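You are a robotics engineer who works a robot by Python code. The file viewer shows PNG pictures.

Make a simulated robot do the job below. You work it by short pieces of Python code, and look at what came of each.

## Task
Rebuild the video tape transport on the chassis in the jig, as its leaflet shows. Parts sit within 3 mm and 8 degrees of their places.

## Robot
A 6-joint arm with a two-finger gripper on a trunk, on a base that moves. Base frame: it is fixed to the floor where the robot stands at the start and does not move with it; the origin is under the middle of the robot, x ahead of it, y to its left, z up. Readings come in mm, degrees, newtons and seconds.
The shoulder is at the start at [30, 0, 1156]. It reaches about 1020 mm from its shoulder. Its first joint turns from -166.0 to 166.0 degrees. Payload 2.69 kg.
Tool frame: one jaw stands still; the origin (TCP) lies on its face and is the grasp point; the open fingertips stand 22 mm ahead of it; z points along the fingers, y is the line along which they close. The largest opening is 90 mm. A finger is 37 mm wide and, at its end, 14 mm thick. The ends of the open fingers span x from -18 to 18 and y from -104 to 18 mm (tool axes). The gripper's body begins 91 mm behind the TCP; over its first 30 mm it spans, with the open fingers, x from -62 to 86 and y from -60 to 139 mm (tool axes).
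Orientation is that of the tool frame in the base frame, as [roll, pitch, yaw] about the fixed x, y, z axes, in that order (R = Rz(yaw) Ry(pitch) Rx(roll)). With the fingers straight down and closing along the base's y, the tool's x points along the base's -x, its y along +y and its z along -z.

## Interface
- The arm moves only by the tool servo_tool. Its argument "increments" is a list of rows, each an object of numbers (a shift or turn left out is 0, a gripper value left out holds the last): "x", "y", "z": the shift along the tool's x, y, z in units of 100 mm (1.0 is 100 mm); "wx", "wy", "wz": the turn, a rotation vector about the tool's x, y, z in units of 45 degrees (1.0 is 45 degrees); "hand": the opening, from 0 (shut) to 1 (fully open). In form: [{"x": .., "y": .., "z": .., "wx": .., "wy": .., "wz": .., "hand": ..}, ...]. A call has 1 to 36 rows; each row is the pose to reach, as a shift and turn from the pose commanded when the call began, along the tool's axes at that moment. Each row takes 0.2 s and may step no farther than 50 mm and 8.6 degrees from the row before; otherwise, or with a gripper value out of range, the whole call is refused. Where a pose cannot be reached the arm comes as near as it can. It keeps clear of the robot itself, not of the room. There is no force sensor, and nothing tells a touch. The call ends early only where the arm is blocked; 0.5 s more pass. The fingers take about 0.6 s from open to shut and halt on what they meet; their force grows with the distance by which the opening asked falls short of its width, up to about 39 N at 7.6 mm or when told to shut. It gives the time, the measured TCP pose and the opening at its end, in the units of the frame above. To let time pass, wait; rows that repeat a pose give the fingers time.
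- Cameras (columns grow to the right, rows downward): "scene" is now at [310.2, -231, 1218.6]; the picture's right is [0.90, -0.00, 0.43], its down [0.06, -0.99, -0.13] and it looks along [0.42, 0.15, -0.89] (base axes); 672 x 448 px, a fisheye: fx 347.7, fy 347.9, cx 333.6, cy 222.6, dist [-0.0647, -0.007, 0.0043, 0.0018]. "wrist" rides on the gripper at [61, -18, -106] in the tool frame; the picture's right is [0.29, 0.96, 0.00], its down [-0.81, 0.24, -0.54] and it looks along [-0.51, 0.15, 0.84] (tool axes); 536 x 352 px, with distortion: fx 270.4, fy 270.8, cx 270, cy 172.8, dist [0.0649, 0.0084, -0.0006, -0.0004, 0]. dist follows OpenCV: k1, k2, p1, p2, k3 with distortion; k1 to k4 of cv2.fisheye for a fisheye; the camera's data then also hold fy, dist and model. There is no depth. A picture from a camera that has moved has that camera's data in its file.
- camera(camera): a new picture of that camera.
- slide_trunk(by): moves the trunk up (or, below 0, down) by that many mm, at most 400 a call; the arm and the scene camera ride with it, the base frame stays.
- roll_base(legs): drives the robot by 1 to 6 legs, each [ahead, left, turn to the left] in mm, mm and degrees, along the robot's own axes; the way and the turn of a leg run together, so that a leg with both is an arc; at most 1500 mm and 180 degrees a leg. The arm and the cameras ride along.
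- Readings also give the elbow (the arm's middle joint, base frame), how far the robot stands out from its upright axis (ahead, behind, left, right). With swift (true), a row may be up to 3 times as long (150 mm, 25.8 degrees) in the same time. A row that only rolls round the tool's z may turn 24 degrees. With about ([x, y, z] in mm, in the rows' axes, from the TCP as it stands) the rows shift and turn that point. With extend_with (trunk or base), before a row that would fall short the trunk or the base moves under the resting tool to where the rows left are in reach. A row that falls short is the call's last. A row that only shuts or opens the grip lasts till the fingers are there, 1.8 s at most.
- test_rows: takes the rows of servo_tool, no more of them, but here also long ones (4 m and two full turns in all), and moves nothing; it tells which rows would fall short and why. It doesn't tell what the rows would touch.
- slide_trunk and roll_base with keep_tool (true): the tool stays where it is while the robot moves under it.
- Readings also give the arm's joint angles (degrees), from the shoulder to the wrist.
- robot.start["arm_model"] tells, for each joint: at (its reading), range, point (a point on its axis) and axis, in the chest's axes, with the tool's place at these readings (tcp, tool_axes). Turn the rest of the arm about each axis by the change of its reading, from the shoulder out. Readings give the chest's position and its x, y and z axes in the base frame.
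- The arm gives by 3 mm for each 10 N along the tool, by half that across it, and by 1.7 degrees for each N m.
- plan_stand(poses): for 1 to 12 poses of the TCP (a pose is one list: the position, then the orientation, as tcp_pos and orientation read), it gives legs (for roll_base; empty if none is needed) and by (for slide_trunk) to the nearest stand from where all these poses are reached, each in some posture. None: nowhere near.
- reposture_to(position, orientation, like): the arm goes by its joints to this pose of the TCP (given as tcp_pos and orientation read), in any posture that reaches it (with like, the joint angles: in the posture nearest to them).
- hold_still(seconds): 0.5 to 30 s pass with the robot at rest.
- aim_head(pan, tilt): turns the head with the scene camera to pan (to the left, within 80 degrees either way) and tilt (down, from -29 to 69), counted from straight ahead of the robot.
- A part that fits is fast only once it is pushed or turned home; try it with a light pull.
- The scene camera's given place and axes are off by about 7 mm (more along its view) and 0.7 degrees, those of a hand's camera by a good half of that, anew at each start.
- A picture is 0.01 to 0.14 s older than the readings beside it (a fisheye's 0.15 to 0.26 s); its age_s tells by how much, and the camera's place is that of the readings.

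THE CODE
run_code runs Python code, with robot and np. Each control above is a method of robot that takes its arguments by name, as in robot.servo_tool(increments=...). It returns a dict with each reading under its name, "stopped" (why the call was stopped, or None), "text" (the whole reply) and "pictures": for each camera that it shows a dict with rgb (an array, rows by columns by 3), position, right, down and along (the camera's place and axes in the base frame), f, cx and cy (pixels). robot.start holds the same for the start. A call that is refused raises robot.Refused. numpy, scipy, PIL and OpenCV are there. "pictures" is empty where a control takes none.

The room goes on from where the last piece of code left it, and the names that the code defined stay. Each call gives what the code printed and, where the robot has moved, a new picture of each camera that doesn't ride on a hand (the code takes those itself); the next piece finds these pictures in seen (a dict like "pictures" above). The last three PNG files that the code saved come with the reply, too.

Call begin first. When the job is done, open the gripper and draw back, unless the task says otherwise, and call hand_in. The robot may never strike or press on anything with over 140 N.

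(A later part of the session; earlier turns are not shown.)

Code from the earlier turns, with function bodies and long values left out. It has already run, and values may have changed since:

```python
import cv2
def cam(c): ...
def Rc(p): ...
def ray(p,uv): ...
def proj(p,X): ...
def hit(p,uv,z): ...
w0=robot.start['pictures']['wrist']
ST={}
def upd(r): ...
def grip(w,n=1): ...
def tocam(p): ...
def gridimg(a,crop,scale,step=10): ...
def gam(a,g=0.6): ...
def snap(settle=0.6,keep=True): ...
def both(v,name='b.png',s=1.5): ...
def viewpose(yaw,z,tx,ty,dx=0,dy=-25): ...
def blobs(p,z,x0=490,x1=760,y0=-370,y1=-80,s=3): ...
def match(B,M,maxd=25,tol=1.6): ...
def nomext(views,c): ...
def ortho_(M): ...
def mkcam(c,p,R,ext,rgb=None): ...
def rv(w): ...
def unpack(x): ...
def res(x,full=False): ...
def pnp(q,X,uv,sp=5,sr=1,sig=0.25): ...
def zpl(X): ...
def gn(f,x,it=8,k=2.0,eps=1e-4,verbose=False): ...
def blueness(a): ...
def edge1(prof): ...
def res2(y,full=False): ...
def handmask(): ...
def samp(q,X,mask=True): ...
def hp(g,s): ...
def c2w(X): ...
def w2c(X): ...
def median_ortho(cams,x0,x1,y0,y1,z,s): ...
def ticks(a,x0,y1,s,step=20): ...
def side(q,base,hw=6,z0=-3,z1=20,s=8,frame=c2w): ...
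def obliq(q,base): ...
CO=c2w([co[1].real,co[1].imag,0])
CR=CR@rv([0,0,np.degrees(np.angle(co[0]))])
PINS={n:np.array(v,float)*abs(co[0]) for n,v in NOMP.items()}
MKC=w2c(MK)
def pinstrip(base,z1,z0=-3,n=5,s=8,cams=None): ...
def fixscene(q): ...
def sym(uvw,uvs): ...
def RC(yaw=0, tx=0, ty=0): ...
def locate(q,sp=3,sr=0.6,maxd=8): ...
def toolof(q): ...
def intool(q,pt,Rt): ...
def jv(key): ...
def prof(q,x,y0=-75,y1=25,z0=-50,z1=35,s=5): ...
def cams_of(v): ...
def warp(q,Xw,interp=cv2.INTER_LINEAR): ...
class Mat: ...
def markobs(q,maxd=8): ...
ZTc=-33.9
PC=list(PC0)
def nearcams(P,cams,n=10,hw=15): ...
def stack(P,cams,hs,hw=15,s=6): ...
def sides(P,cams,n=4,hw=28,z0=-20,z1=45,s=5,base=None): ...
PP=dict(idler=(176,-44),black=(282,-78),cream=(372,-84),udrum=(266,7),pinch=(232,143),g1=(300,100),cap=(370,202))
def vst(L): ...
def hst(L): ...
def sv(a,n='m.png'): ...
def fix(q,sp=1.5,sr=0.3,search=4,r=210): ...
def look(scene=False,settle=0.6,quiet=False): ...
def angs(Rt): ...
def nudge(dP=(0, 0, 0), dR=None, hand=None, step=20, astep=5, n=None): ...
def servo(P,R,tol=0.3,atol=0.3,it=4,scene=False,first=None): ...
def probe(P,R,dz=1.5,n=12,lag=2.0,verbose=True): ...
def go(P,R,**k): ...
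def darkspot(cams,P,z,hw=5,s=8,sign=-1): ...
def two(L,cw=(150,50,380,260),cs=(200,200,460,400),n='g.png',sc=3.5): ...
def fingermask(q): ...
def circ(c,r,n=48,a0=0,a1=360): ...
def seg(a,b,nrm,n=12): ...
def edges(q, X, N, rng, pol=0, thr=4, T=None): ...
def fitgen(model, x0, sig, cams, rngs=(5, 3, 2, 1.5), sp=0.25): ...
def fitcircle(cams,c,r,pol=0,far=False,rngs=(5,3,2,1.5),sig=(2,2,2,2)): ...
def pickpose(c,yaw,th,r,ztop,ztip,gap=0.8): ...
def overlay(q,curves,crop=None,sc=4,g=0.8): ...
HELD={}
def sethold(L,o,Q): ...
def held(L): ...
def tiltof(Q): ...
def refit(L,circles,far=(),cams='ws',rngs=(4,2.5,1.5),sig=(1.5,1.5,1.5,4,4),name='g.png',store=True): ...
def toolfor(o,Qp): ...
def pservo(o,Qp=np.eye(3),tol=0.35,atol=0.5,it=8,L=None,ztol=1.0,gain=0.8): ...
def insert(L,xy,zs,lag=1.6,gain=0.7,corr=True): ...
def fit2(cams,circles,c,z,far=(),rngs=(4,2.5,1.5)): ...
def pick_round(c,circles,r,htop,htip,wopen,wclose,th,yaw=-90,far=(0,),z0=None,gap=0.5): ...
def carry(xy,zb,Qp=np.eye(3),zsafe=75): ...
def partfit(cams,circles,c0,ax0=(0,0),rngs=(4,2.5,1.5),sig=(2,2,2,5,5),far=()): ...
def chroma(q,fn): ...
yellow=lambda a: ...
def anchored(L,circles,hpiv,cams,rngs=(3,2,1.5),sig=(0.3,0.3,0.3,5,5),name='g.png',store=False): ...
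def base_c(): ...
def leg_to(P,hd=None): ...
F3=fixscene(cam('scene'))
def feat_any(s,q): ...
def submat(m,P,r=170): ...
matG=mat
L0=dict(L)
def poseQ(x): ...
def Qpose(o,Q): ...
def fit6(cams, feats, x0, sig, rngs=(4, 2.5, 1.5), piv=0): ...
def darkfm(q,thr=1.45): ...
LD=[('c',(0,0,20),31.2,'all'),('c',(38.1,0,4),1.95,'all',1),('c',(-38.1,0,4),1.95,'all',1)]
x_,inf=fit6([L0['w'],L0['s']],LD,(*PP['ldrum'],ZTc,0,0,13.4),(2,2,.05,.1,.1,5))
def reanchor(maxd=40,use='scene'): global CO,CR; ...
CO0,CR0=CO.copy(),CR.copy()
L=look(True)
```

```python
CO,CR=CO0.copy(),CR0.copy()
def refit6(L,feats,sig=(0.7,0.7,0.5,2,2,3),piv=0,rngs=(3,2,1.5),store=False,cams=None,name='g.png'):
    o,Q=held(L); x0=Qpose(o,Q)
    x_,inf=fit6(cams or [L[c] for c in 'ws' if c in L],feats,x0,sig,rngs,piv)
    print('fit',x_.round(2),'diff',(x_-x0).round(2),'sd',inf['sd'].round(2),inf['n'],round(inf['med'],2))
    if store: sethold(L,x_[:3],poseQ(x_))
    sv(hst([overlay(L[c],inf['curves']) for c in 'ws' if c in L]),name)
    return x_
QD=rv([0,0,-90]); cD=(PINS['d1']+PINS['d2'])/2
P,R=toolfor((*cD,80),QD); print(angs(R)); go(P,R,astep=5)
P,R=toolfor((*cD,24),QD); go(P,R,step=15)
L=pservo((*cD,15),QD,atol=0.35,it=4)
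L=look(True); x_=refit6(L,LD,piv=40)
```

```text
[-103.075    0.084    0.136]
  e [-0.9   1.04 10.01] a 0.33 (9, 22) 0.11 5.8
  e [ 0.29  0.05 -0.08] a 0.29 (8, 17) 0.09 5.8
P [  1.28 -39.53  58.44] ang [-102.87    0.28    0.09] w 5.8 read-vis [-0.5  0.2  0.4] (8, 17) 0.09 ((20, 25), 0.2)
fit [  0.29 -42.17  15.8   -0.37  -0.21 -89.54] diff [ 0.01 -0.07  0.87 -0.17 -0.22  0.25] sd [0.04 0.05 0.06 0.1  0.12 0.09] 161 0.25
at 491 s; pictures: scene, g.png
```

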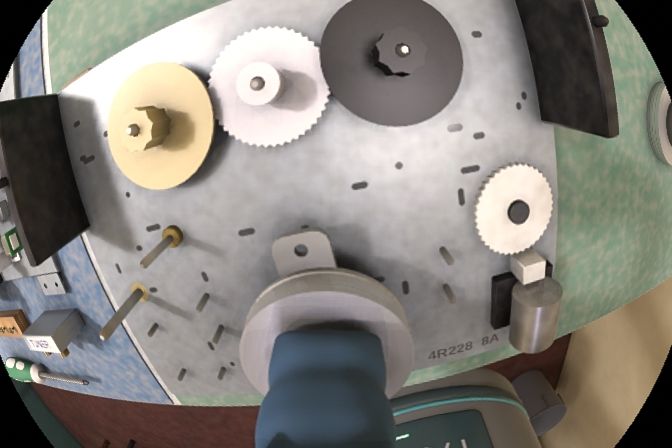

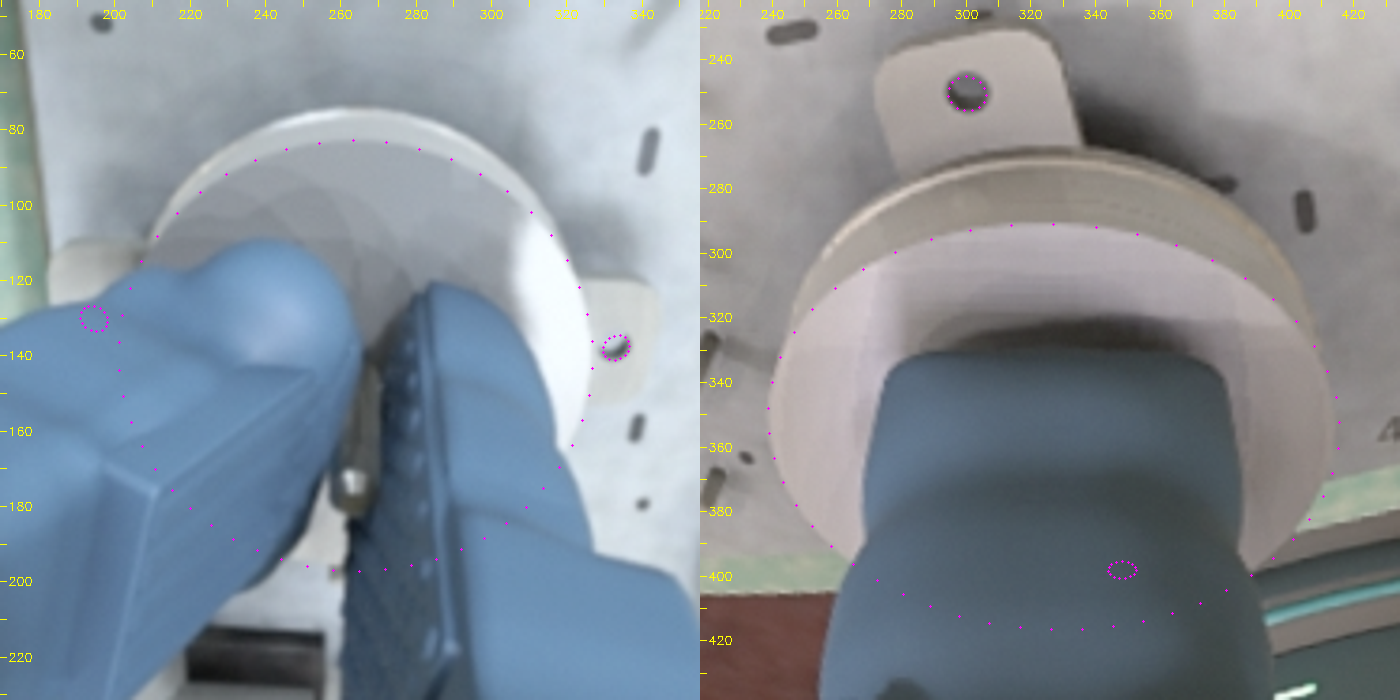

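```python
nudge((-0.2,0,-2),CR@rv([0,0,-0.3])@CR.T); L=look()
L,ims=insert(L,cD,(11.5,10,8.5,7,5,3,1,-1,-2.8),lag=1.9)
L=look(True); x_=refit6(L,LD,piv=40)
```

```text
P [  0.39 -38.66  56.94] ang [-103.36    0.3     0.08] w 5.8 read-vis [ 0.1  0.4 -0.3] (9, 16) 0.11 
cmd z 11.5 part [-0.28 -0.39 10.86] ang [-103.35    0.33    0.08] 5.8 (8, 16)
cmd z 10 part [0.51 0.26 9.34] ang [-103.36    0.35    0.1 ] 5.8 (7, 14)
cmd z 8.5 part [0.1  0.13 7.74] ang [-103.37    0.32    0.04] 5.8 (7, 14)
cmd z 7 part [-0.08  0.08  6.21] ang [-103.31    0.33   -0.  ] 5.8 (7, 14)
cmd z 5 part [ 0.35 -0.19  4.17] ang [-103.33    0.34    0.09] 5.8 (7, 10)
cmd z 3 part [-0.13  0.46  1.5 ] ang [-103.28    0.35    0.  ] 5.8 (7, 12)
cmd z 1 part [-0.3   0.39 -0.1 ] ang [-103.29    0.3     0.02] 5.8 (7, 11)
cmd z -1 part [-0.12  0.26 -0.65] ang [-103.28    0.07    0.16] 5.8 (7, 8)
cmd z -2.8 part [-0.02  0.2  -0.83] ang [-103.33   -0.02    0.08] 5.8 (7, 9)
held up
P [  0.93 -39.59  42.68] ang [-103.33   -0.02    0.07] w 5.8 read-vis [ 0.9 -0.1 -0.5] (7, 9) 0.1 ((20, 22), 0.22)
fit [ -0.22 -42.04  -0.29   0.06  -0.14 -90.45] diff [-0.2  -0.1   0.56 -0.03 -0.05 -0.19] sd [0.04 0.05 0.07 0.12 0.12 0.09] 148 0.24
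at 503 s; pictures: scene, g.png
```

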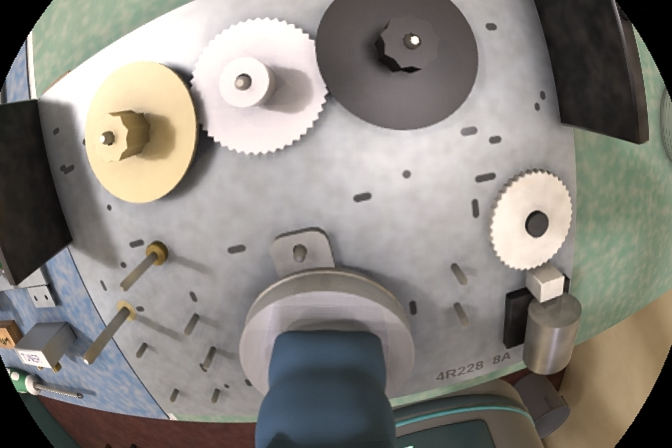

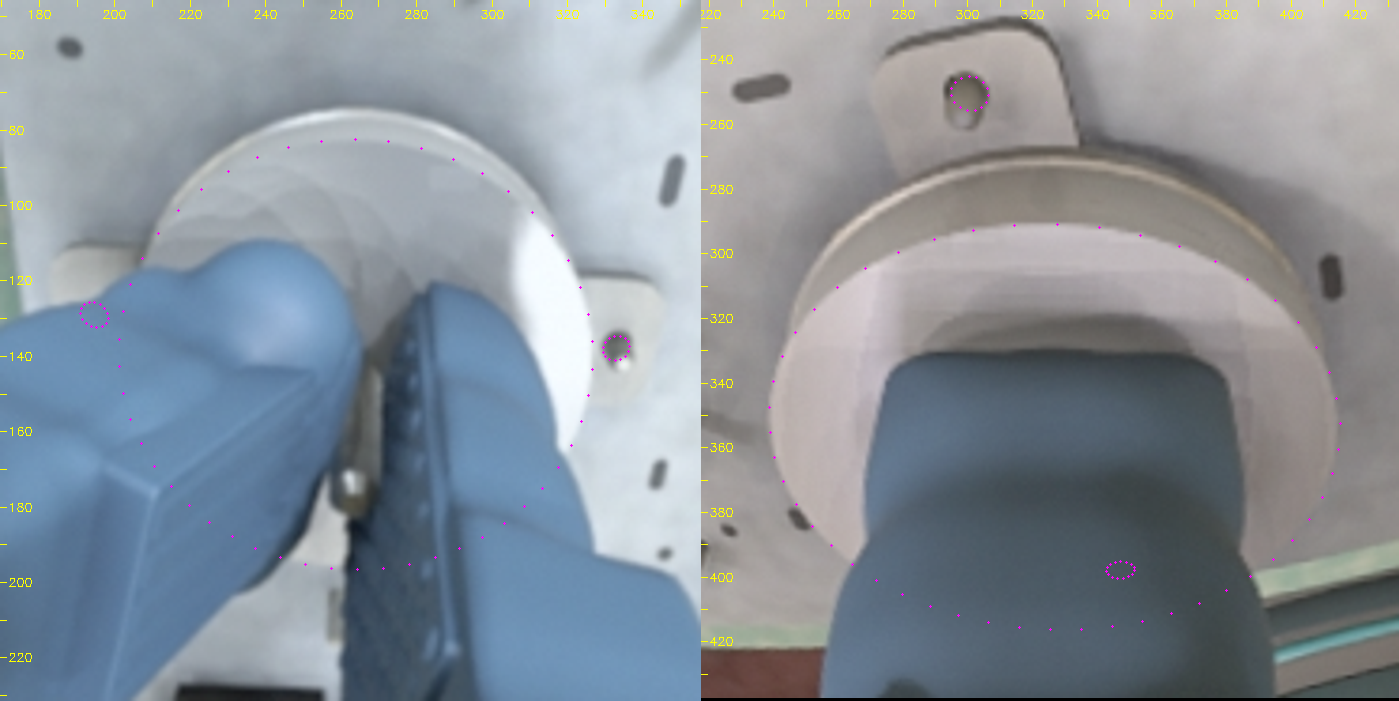

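```python
nudge((0,0,2.0)); grip(18); nudge((0.5,2,0)); nudge((0,0,45),step=12); grip(90)
CV=[]
for P,yw in (((30,-60,110),-100),((-10,-30,110),-30),((-30,-10,110),30),((0,-30,110),100)):
    go(P,RC(yw)); L=look(True); CV+=[L['w'],L['s']]
x_,inf=fit6(CV,[('c',(0,0,20),31.2,'all')],(*cD,0,0,0,-90),(1,1,1,1,1,0.1),(2,1.5)); print(x_,inf['n'],inf['med'])
sv(sides(cD,CV,4,hw=48,z0=-40,z1=60,s=4,base=0),'b.png')
sv(pinstrip(cD,60,30,n=6,s=10,cams=CV),'g.png')
```

```text
P [ 29.5  -59.02 110.74] ang [-99.94  -0.13   0.05] w 90.0 read-vis [ 1.1 -0.2  0.2] (10, 52) 0.11 ((16, 84), 0.13)
P [-10.39 -29.16 109.5 ] ang [-30.04   0.45   0.17] w 90.0 read-vis [0.1 0.8 0.3] (21, 27) 0.13 ((20, 89), 0.07)
P [-29.32 -11.02 109.72] ang [30.05 -0.15  0.03] w 90.0 read-vis [ 0.7 -0.1  0.7] (15, 60) 0.15 ((11, 64), 0.12)
P [ -1.1  -29.26 108.72] ang [99.89 -0.03 -0.02] w 90.0 read-vis [-1.1 -0.2  0.1] (11, 25) 0.15 ((20, 67), 0.14)
[  0.072 -41.713  -0.332  -0.033   0.245 -90.   ] 714 0.16748041287213253
at 517 s; pictures: scene, b.png, g.png
```

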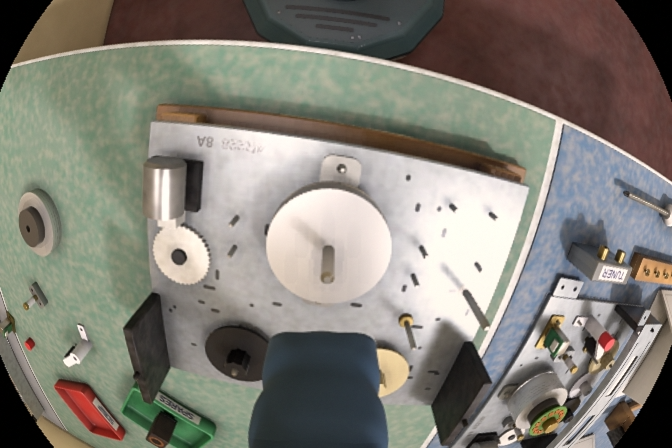

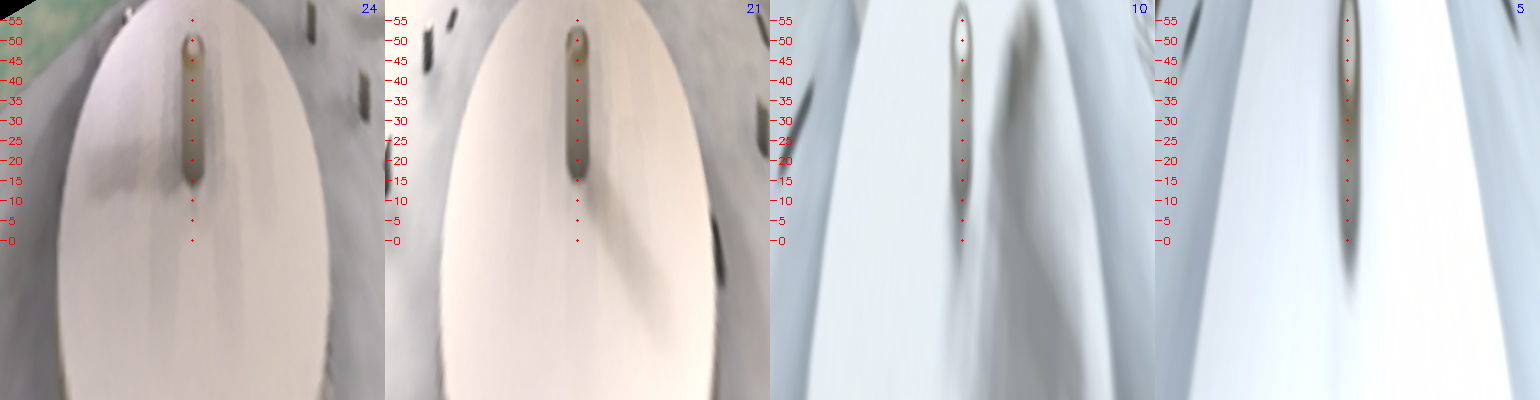

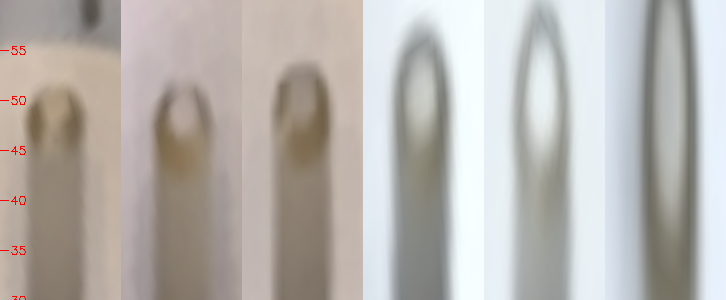

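```python
cD=np.array([0.05,-41.95])
go((150,-10,130),RC(0)); go((265,38,110),RC(-90,-6))
UD=[(12.95,31.05,'far'),(22.9,17.9),(23,3.1)]
def pick_round(c,circles,r,htop,htip,wopen,wclose,th,yaw=-90,far=(),z0=None,gap=0.3,hclear=None,gap0=1.5,close=True):
    z0=ZTc if z0 is None else z0; hclear=hclear or htop
    P,R=pickpose(c,yaw,th,r,z0+htop,z0+htip,gap0)
    grip(wopen); go(P+[0,0,hclear-htip+30],R)
    L=servo(P+[0,0,hclear-htip+6],R,0.7)
    x_,inf=fit2([L['w']],circles,c,z0,far); print('seen',x_[:2],inf['n'],inf['med'])
    c=x_[:2]
    P,R=pickpose(c,yaw,th,r,z0+htop,z0+htip,gap0)
    nudge(P+[0,0,5]-L['P'],step=8); L=look()
    P,R=pickpose(c,yaw,th,r,z0+htop,z0+htip,gap)
    nudge(P-L['P']); L=look(); print('aim',P)
    if not close: return L
    for w in np.atleast_1d(wclose): grip(w)
    L=look(True)
    sd=CR.T@RC(yaw)[:,1]
    x_,inf=fit2([L['w']],circles,c+sd[:2]*0.8,z0,far); print('gripped',x_[:2],inf['n'],inf['med'])
    sethold(L,x_[:3],np.eye(3)); HELD['img']=L['w']['rgb']
    sv(hst([overlay(L[k],inf['curves']) for k in 'ws']),'g.png')
    return L
L=pick_round(PP['udrum'],UD,31,13,0.7,74,(66,56),6,hclear=23)
nudge((0,0,12),step=4); L=look(True); anchored(L,UD,12,[L['w'],L['s']],name='b.png')
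```

```text
servo 1 err [-0.27  0.26  0.25] ang [-90.01  -6.04   0.17] (0, 126) 0.11
seen [265.546   7.37 ] 233 0.07923004391239712
P [264.37  39.51  -5.42] ang [-90.    -6.03   0.18] w 73.9 read-vis [0.4 0.9 0.9] (0, 114) 0.13 
P [266.31  37.15 -10.83] ang [-89.99  -6.05   0.18] w 73.9 read-vis [ 0.6 -0.7 -0.5] (0, 106) 0.13 
aim [265.546  37.58  -10.525]
P [266.29  36.6  -10.48] ang [-90.11  -5.87   0.29] w 61.5 read-vis [0.9 0.6 0.7] (0, 103) 0.15 ((0, 95), 0.16)
gripped [265.879   7.22 ] 200 0.07573626311250113
P [265.57  36.26   0.78] ang [-89.99  -6.18   0.26] w 61.5 read-vis [0.7 1.2 1. ] (0, 109) 0.13 ((0, 114), 0.13)
top shift [-0.05 -0.03  0.07] tilt [0.43 0.09] bottom [265.15   7.   -22.71] pred [265.23   7.   -22.78] 205 0.09
at 534 s; pictures: scene, g.png, b.png
```

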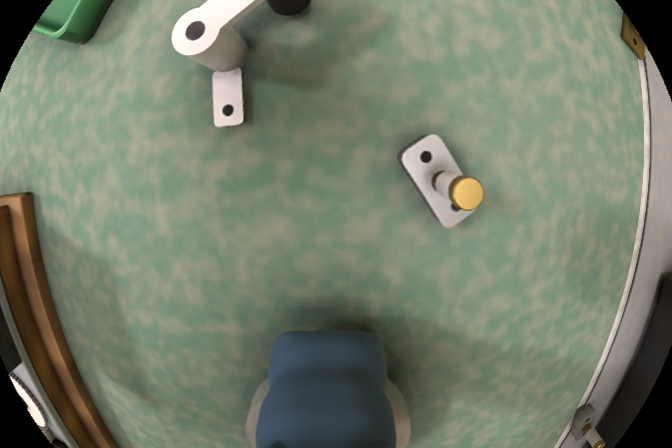

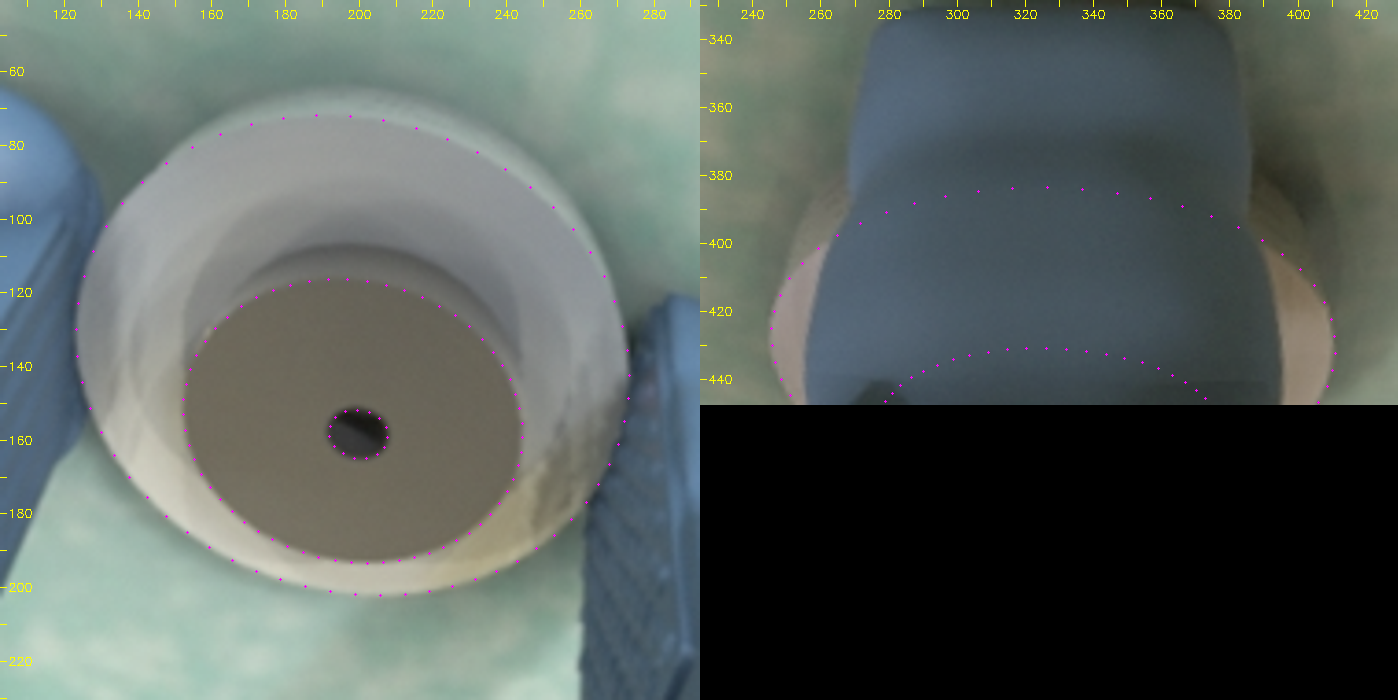

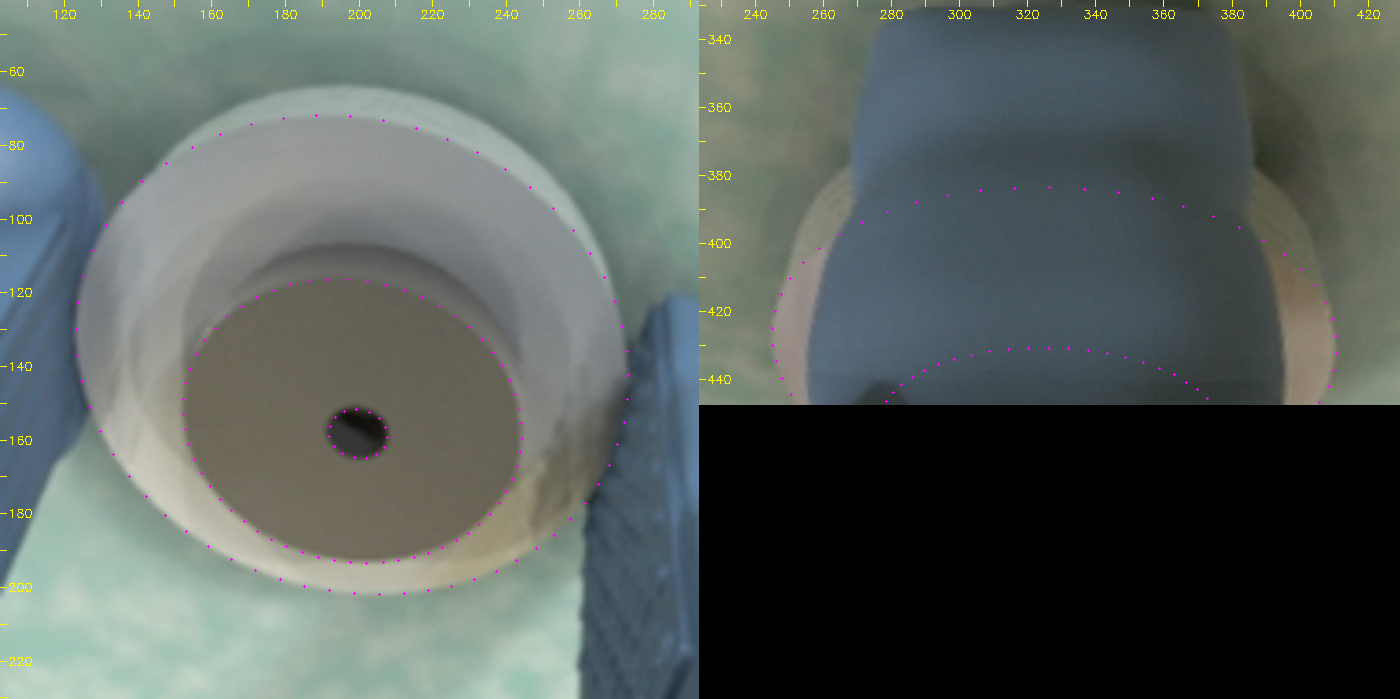

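```python
L=carry(cD,54,zsafe=80)
L=look(True); on,Qn=anchored(L,UD,12,[L['w'],L['s']])
sv(L['w']['rgb'],'b.png')
```

```text
e [0.75 1.48 8.84] a 0.16 (6, 63) 0.1 61.5
  e [ 0.57  0.15 -0.07] a 0.17 (7, 58) 0.09 61.5
  e [ 0.17 -0.75  0.12] a 0.17 (8, 57) 0.12 61.5
  e [-0.01  0.07 -0.44] a 0.17 (8, 57) 0.09 61.5
P [  0.51 -12.49  76.96] ang [-90.09  -5.89   0.46] w 61.5 read-vis [ 0.4 -0.6  0.6] (8, 57) 0.1 ((22, 49), 0.11)
top shift [ 0.09 -0.09 -0.17] tilt [-0.08  0.12] bottom [  0.14 -41.98  53.38] pred [  0.04 -41.87  53.55] 212 0.12
at 544 s; pictures: scene, g.png, b.png
```

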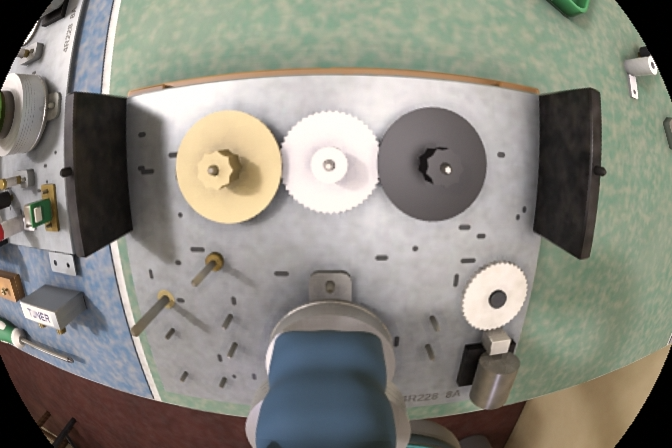

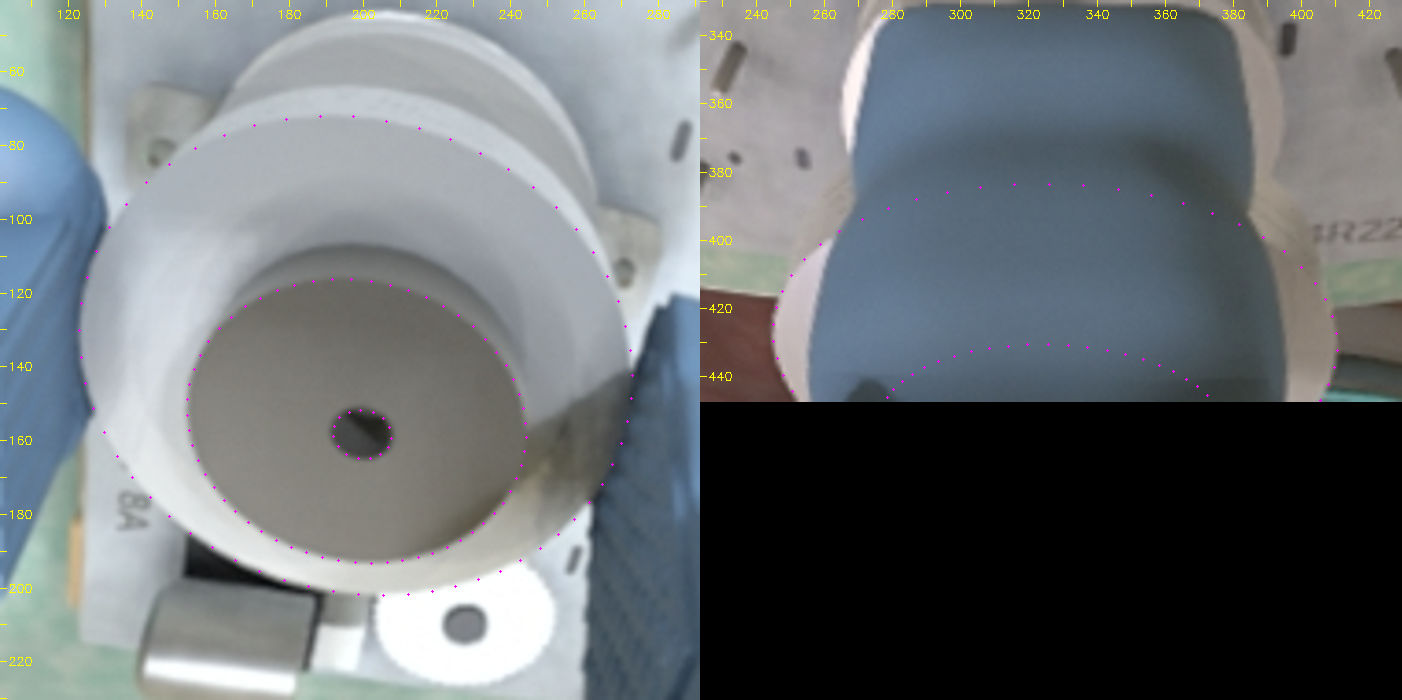

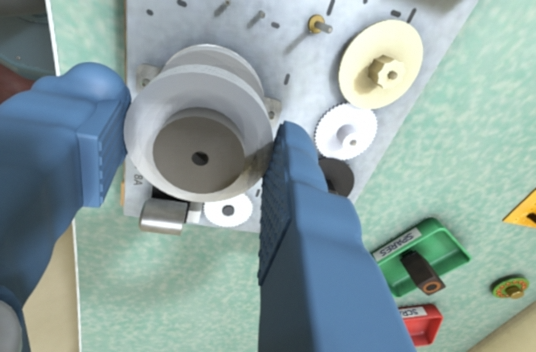

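```python
L,ims=insert(L,cD,(51,49,47,45,42,37,31,26,23,21,19,17.5),lag=1.9)
sv(hst([gridimg(a,(110,50,290,220),2.2) for a in ims[-4:]]),'g.png')
```

```text
cmd z 51 part [ 0.64  0.13 51.56] ang [-90.09  -5.89   0.45] 61.5 (7, 57)
cmd z 49 part [-0.71  0.07 49.53] ang [-90.1   -5.89   0.46] 61.5 (8, 57)
cmd z 47 part [-0.03 -0.89 47.87] ang [-90.08  -5.86   0.47] 61.5 (8, 57)
cmd z 45 part [-0.22  0.02 45.28] ang [-90.09  -5.89   0.48] 61.5 (9, 52)
cmd z 42 part [-0.32  0.71 41.8 ] ang [-90.09  -5.87   0.47] 61.5 (9, 51)
cmd z 37 part [-0.57  0.69 37.42] ang [-90.08  -5.89   0.45] 61.5 (9, 51)
cmd z 31 part [ 0.02  0.09 32.03] ang [-90.09  -5.87   0.49] 61.5 (7, 48)
cmd z 26 part [ 0.65  0.07 26.61] ang [-90.11  -5.88   0.51] 61.5 (8, 43)
cmd z 23 part [-0.45 -0.08 23.64] ang [-90.07  -5.9    0.48] 61.5 (8, 41)
cmd z 21 part [ 0.34 -0.18 21.25] ang [-90.09  -5.86   0.48] 61.5 (8, 39)
cmd z 19 part [ 0.18 -0.37 19.94] ang [-90.07  -5.72   0.44] 61.5 (8, 38)
cmd z 17.5 part [ 0.17 -0.37 19.93] ang [-90.07  -5.71   0.43] 61.5 (8, 38)
held up
at 558 s; pictures: scene, g.png
```

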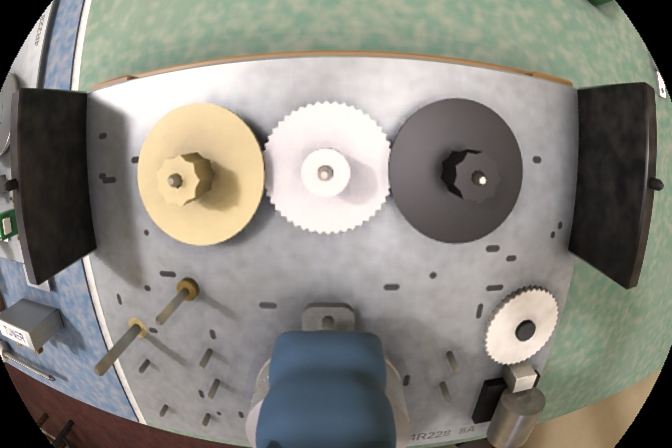

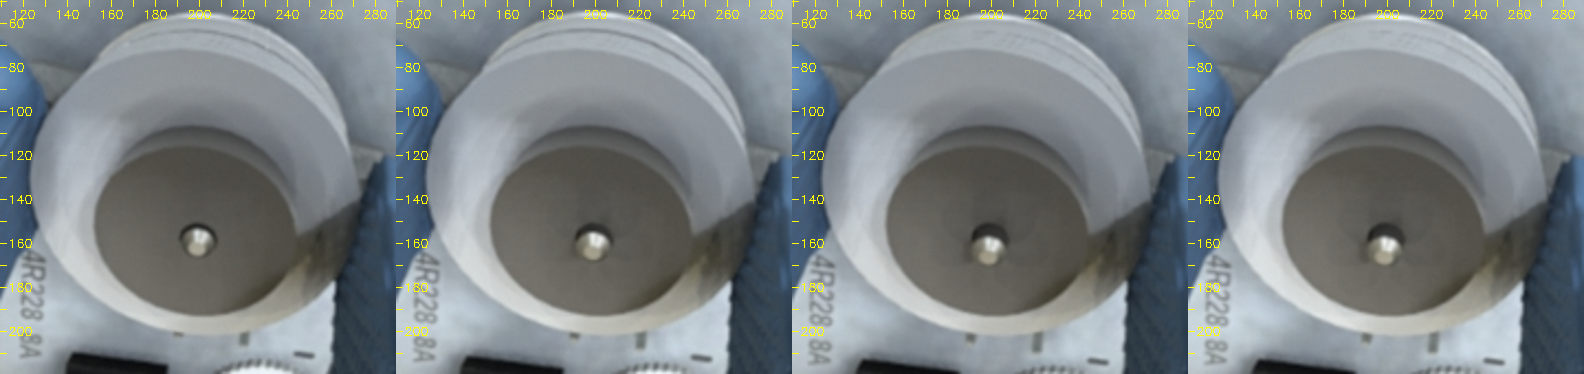

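```python
nudge((0,0,2.0)); grip(72); nudge((0,2,0)); nudge((0,0,60),step=15); L=look(True)
x_,inf=partfit([L['w'],L['s']],UD,(*cD,20),rngs=(2,1.5)); print(x_.round(2),inf['n'])
go((50,-100,250),RC(90)); upd(robot.aim_head(pan=0,tilt=-25)); upd(robot.hold_still(seconds=0.6)); F5=fixscene(cam('scene')); print(ST['r']['text'])
sv(gridimg(F5['rgb'],(0,0,672,448),2,20),'g.png')
```

```text
P [  0.22 -11.95 103.09] ang [-90.09  -5.83   0.44] w 72.1 read-vis [0.1 0.5 1.5] (10, 77) 0.09 ((22, 78), 0.12)
[  0.16 -42.87  19.71  -0.29  -0.78] 230
Traceback (most recent call last):
  File "code86", line 4, in <module>
    go((50,-100,250),RC(90)); upd(robot.aim_head(pan=0,tilt=-25)); upd(robot.hold_still(seconds=0.6)); F5=fixscene(cam('scene')); print(ST['r']['text'])
    ~~^^^^^^^^^^^^^^^^^^^^^^
  File "code49", line 5, in go
    if 'every row' not in t: raise RuntimeError(str(P)+t)
                             ^^^^^^^^^^^^^^^^^^^^^^^^^^^^
RuntimeError: (50, -100, 250)would fall short: row 11, 12, 13, 14, 15, 16, 17, 18, 19, 20, 21, 22, 23, 24 (row 11: joint 6 at its end (1 is at the shoulder); short by 7.0 mm and 8.0 degrees; another posture of the arm reaches the last pose; with extend_with the robot looks for a place from which the rows are in reach)
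at 562 s; pictures: scene
```

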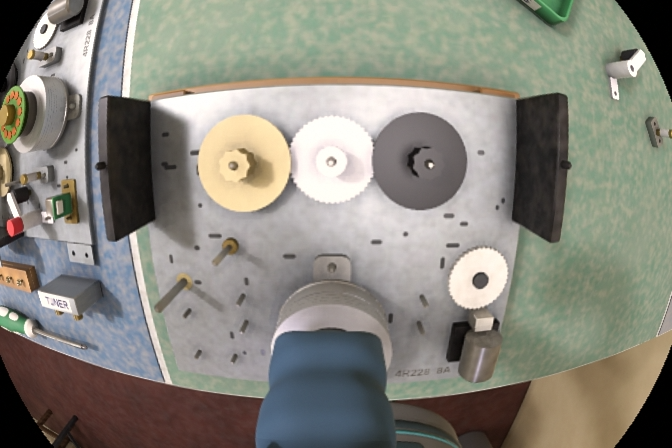

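```python
go((40,-30,160),RC(0)); L=look(True)
x_,inf=partfit([L['w'],L['s']],UD,(*cD,20),rngs=(2,1.5)); print(x_.round(2),inf['n'])
sv(hst([overlay(L[c],inf['curves']) for c in 'ws']),'b.png')
go((50,0,250),RC(90)); upd(robot.aim_head(pan=0,tilt=-25)); upd(robot.hold_still(seconds=0.6)); F5=fixscene(cam('scene')); print(ST['r']['text'])
sv(gridimg(F5['rgb'],(0,0,672,448),2,20),'g.png')
```

```text
P [ 40.2  -29.56 158.44] ang [0.02 0.23 0.01] w 72.1 read-vis [1.1 0.6 0.7] (18, 64) 0.12 ((21, 91), 0.08)
[  0.08 -42.76  19.63   0.19  -0.15] 448
t: 570.4
tcp_pos: [632.2, -281.3, 1064.8]
orientation: [179.8, 0.3, -78.2]
gripper_width: 72.1
joint angles: [2.4, 6.4, 0.0, 113.4, 0.4, 60.2, -90.4]
elbow: [292.2, -351.7, 1457.2]
trunk travel left (down, up): [-123.0, 417.0]
robot x, y, heading: [178.6, -377.6, 14.3]
stands out: [552.0, 270.0, 270.0, 270.0]
chest position: [182.3, -375.4, 1056.3]
chest axes: [[0.9697, 0.2441, -0.0021], [-0.2441, 0.9697, 0.0001], [0.0021, 0.0004, 1.0]]
head pan, tilt: [0.0, -24.9]
at 570 s; pictures: scene, b.png, g.png
```

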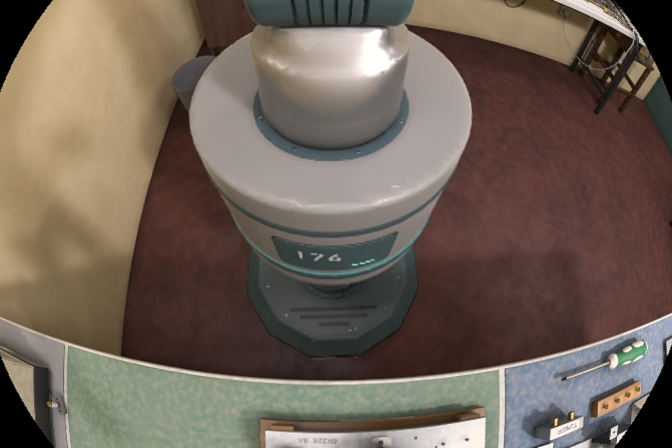

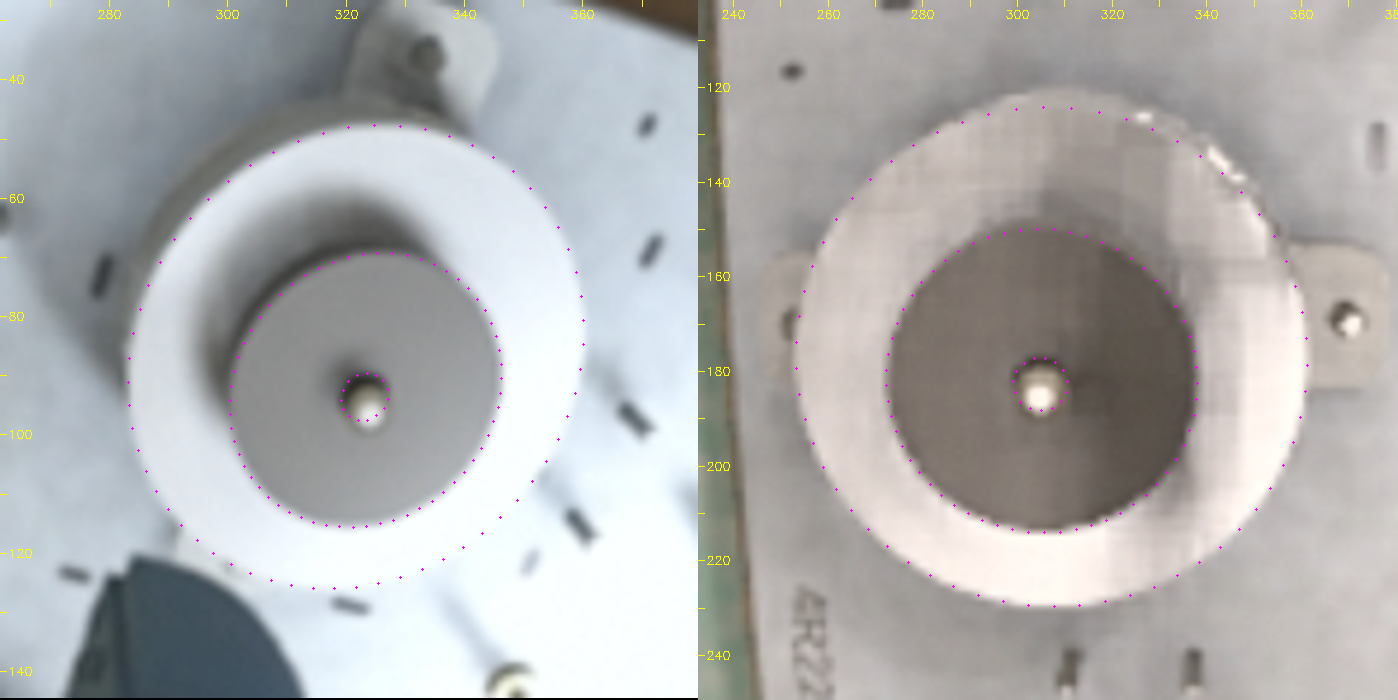

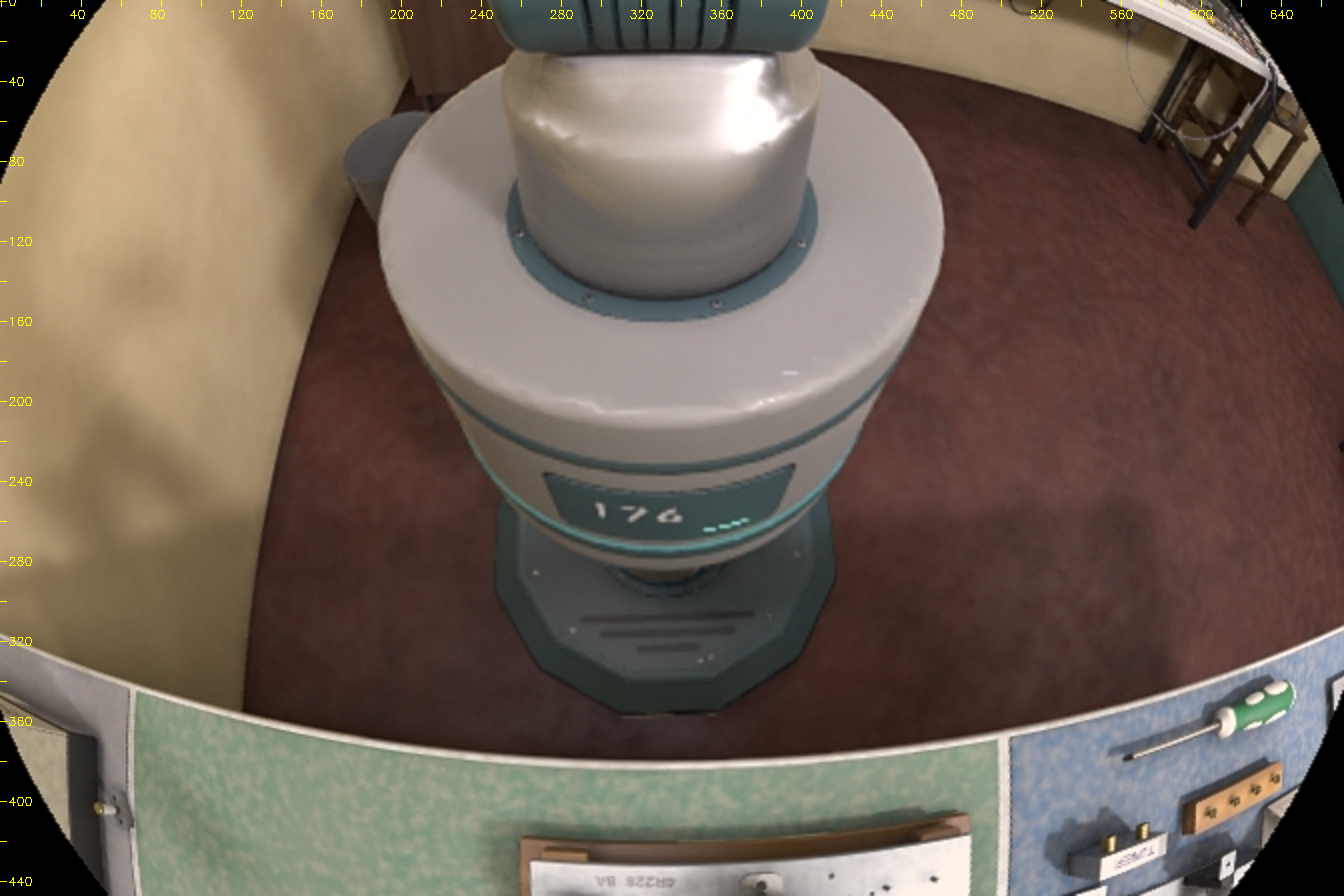

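```python
B,_=base_c(); cp=w2c(F5['position'])
for uv in ((189,118),(472,115)):
    d=ray(F5,uv)@CR; n=np.array([-d[1],d[0]]); n/=np.linalg.norm(n); print('chest r',abs((B-cp[:2])@n))
for z in (100,200,300): print(z,w2c(hit(F3,(391,373),z)),w2c(hit(w0,(240,147),z)))
upd(robot.aim_head(pan=0,tilt=20))
go((50,0,250),RC(0))
leg_to((160,-375),90)
print(ST['r']['text'])
```

```text
chest r 163.37030306168822
chest r 163.8975354768496
100 [-798.95   119.244 -714.911] [ 150.703  155.873 -714.715]
200 [-845.593  101.387 -614.938] [ 142.449  104.073 -614.773]
300 [-892.236   83.531 -514.965] [ 134.194   52.272 -514.832]
base (array([ 163.963, -371.022]), np.float64(89.92923922524204)) None [513.0, 270.0, 270.0, 270.0]
t: 576.6
tcp_pos: [751.8, -381.7, 1064.1]
orientation: [-180.0, 0.2, -169.0]
gripper_width: 72.1
joint angles: [2.1, 6.7, 0.0, 112.8, 0.1, 60.2, -0.9]
elbow: [408.8, -441.9, 1457.1]
trunk travel left (down, up): [-126.0, 414.0]
robot x, y, heading: [295.3, -469.8, 12.2]
stands out: [513.0, 270.0, 270.0, 270.0]
chest position: [295.7, -463.8, 1057.5]
chest axes: [[0.9775, 0.211, -0.0021], [-0.211, 0.9775, 0.0], [0.0021, 0.0005, 1.0]]
head pan, tilt: [0.0, 20.0]
at 577 s; pictures: scene
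```

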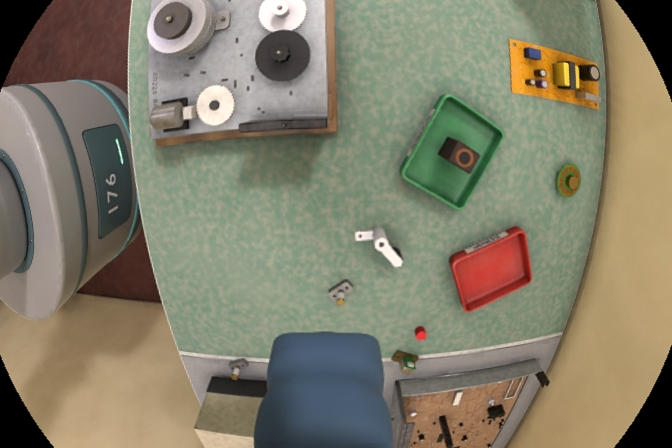

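```python
grip(90)
SC=[]
for P,yw in (((170,340,110),0),((215,350,70),0),((120,350,80),0),((160,320,70),-60),((200,330,80),45)):
    go(P,RC(yw)); L=look(True); SC+=[L['w'],L['s']]
sv(sides((166,395),SC,5,hw=26,z0=-22,z1=32,s=6),'b.png')
sv(stack((166,395),nearcams((166,395),SC,8,25),(2,3,4,5,10,11,12),25,4.4),'g.png')
```

```text
P [167.15 339.83 109.86] ang [-0.23  0.07 -0.12] w 90.0 read-vis [ 0.8 -0.8  1.1] (0, 177) 0.14 ((0, 153), 0.1)
P [213.64 351.28  68.22] ang [0.28 0.02 0.14] w 90.0 read-vis [0.7 0.5 1.1] (0, 158) 0.16 ((0, 106), 0.16)
P [121.14 350.26  77.84] ang [ 0.23 -0.06  0.1 ] w 90.0 read-vis [0.5 0.1 0.6] (0, 144) 0.22 ((0, 138), 0.11)
P [159.51 319.73  72.18] ang [-60.08   0.11   0.19] w 90.0 read-vis [-0.1 -0.6  0.3] (0, 133) 0.19 ((0, 171), 0.11)
P [200.23 329.31  79.63] ang [44.97  0.13  0.29] w 90.0 read-vis [-0.1 -0.6  0.8] (0, 134) 0.16 ((0, 130), 0.14)
at 590 s; pictures: scene, b.png, g.png
```

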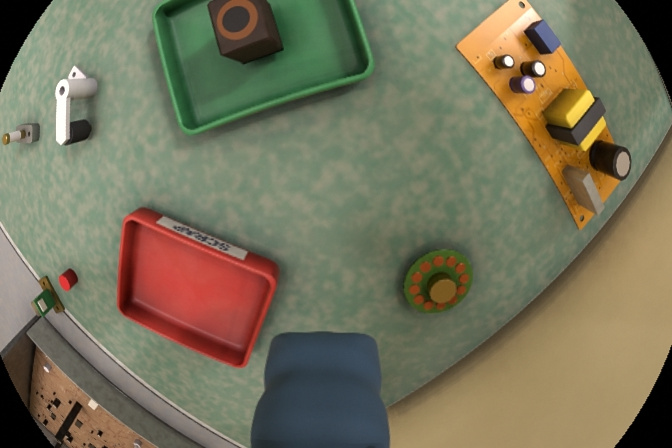

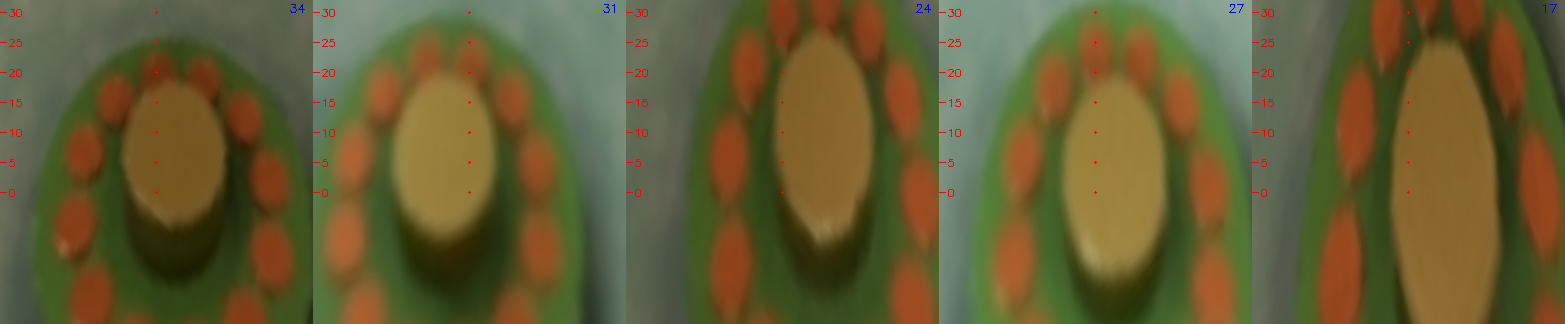

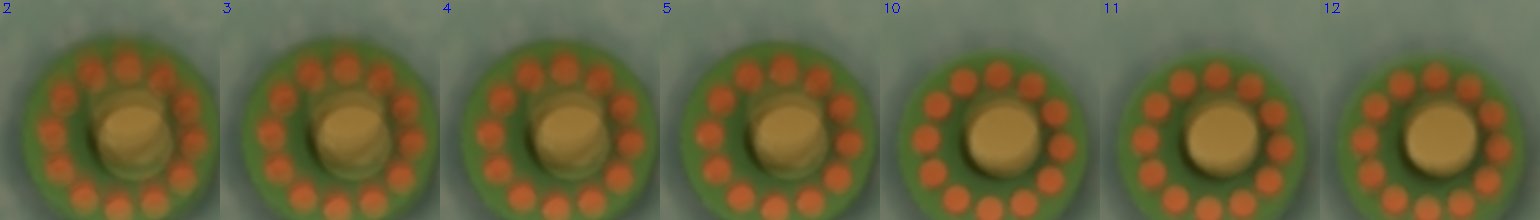

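```python
cs=nearcams((168,389),SC,10,25); print(len(cs))
sv(vst([stack((168,389),cs,hs,27,5) for hs in ((4,6,8,10,12),(14,16,18,20,22))]),'g.png')
sv(sides((169,388),SC+PC,5,hw=26,z0=-22,z1=36,s=6),'b.png')
```

```text
5
at 590 s; pictures: g.png, b.png
```

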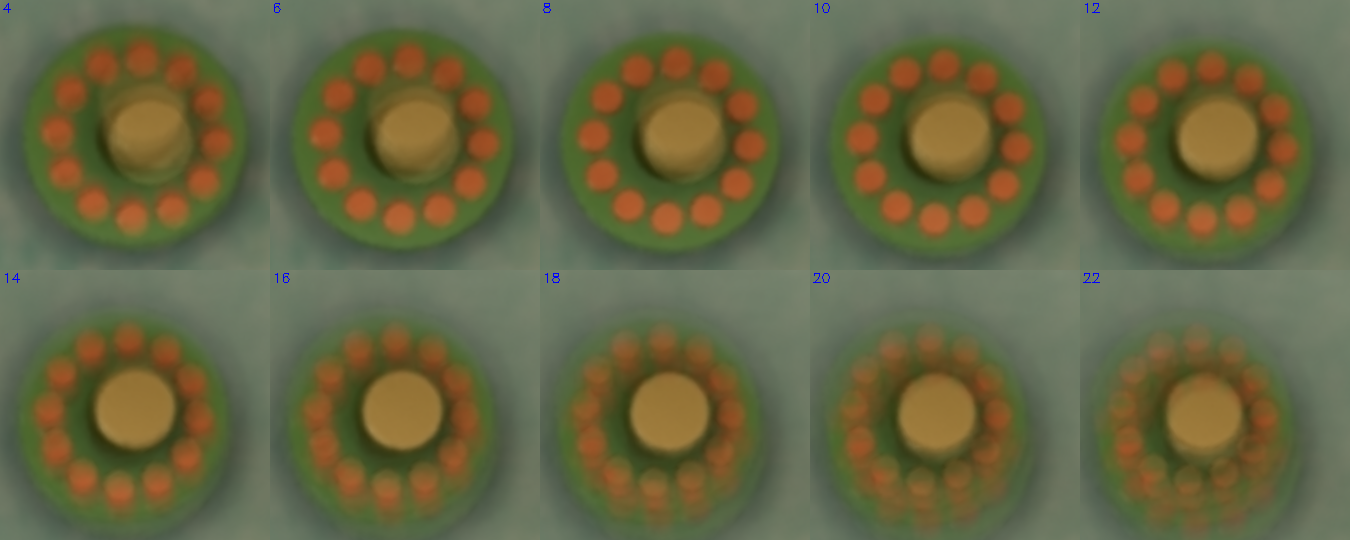

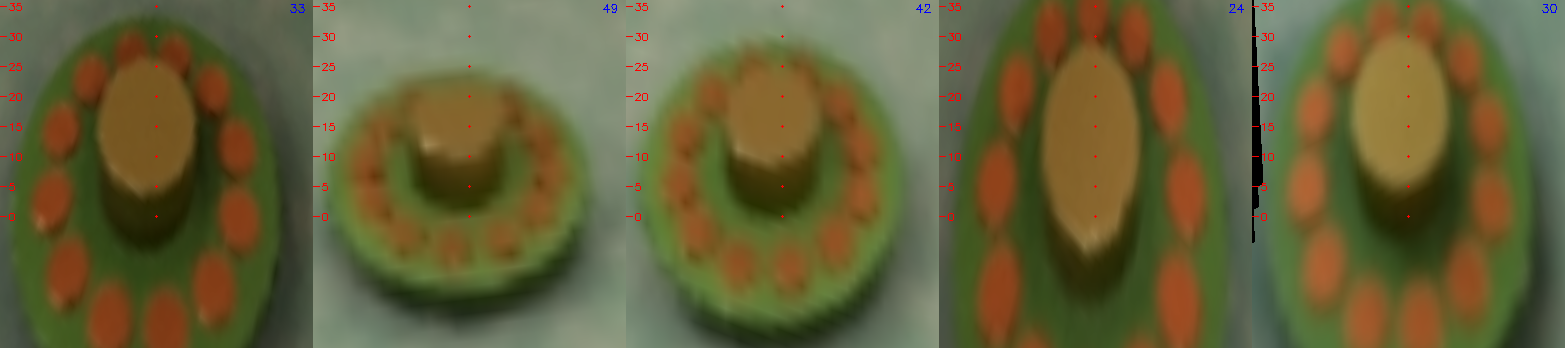

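```python
cs=nearcams((168,388),SC+PC,9,25)
x_,inf=fitcircle(cs,(167.5,388,ZTc+16),8,rngs=(3,2,1.5)); print(x_-[0,0,ZTc,0],inf['sd'],inf['med']); cS=x_[:2]
greenish=lambda a:np.clip((a[...,1]-a[...,2])/(a[...,1]+a[...,2]),0.1,0.3)*600
x_,inf=fitcircle([chroma(q,greenish) for q in cs],(*cS,ZTc+7),22,far=True,rngs=(3,2,1.5)); print(x_-[0,0,ZTc,0],inf['sd'],inf['med'])
# a low, oblique view
go((168,300,30),RC(-90)); L=look(True); SC+=[L['w'],L['s']]
go((168,250,60),RC(-90)); L2=look(True); SC+=[L2['w'],L2['s']]
go((168,305,60),RC(0)); L3=look(True); SC+=[L3['w'],L3['s']]
sv(gam(sides(cS,SC,4,hw=26,z0=-22,z1=36,s=7),0.7),'b.png')
```

```text
[167.318 388.019  16.082   7.975] [0.026 0.029 0.07  0.013] 0.25191553757058344
[167.331 387.826   6.758  22.204] [0.026 0.025 0.085 0.027] 0.15915324446285994
P [167.73 300.73  29.22] ang [-90.03   0.13   0.29] w 90.0 read-vis [-1.1 -0.8  0.8] (0, 116) 0.2 ((0, 136), 0.16)
P [167.97 251.38  58.11] ang [-90.     0.27  -0.08] w 90.0 read-vis [0.8 0.9 0.3] (0, 168) 0.15 ((0, 188), 0.17)
P [168.58 303.38  60.99] ang [ 0.01  0.04 -0.04] w 90.0 read-vis [0.8 0.6 1.4] (0, 149) 0.16 ((0, 166), 0.14)
at 599 s; pictures: scene, b.png
```

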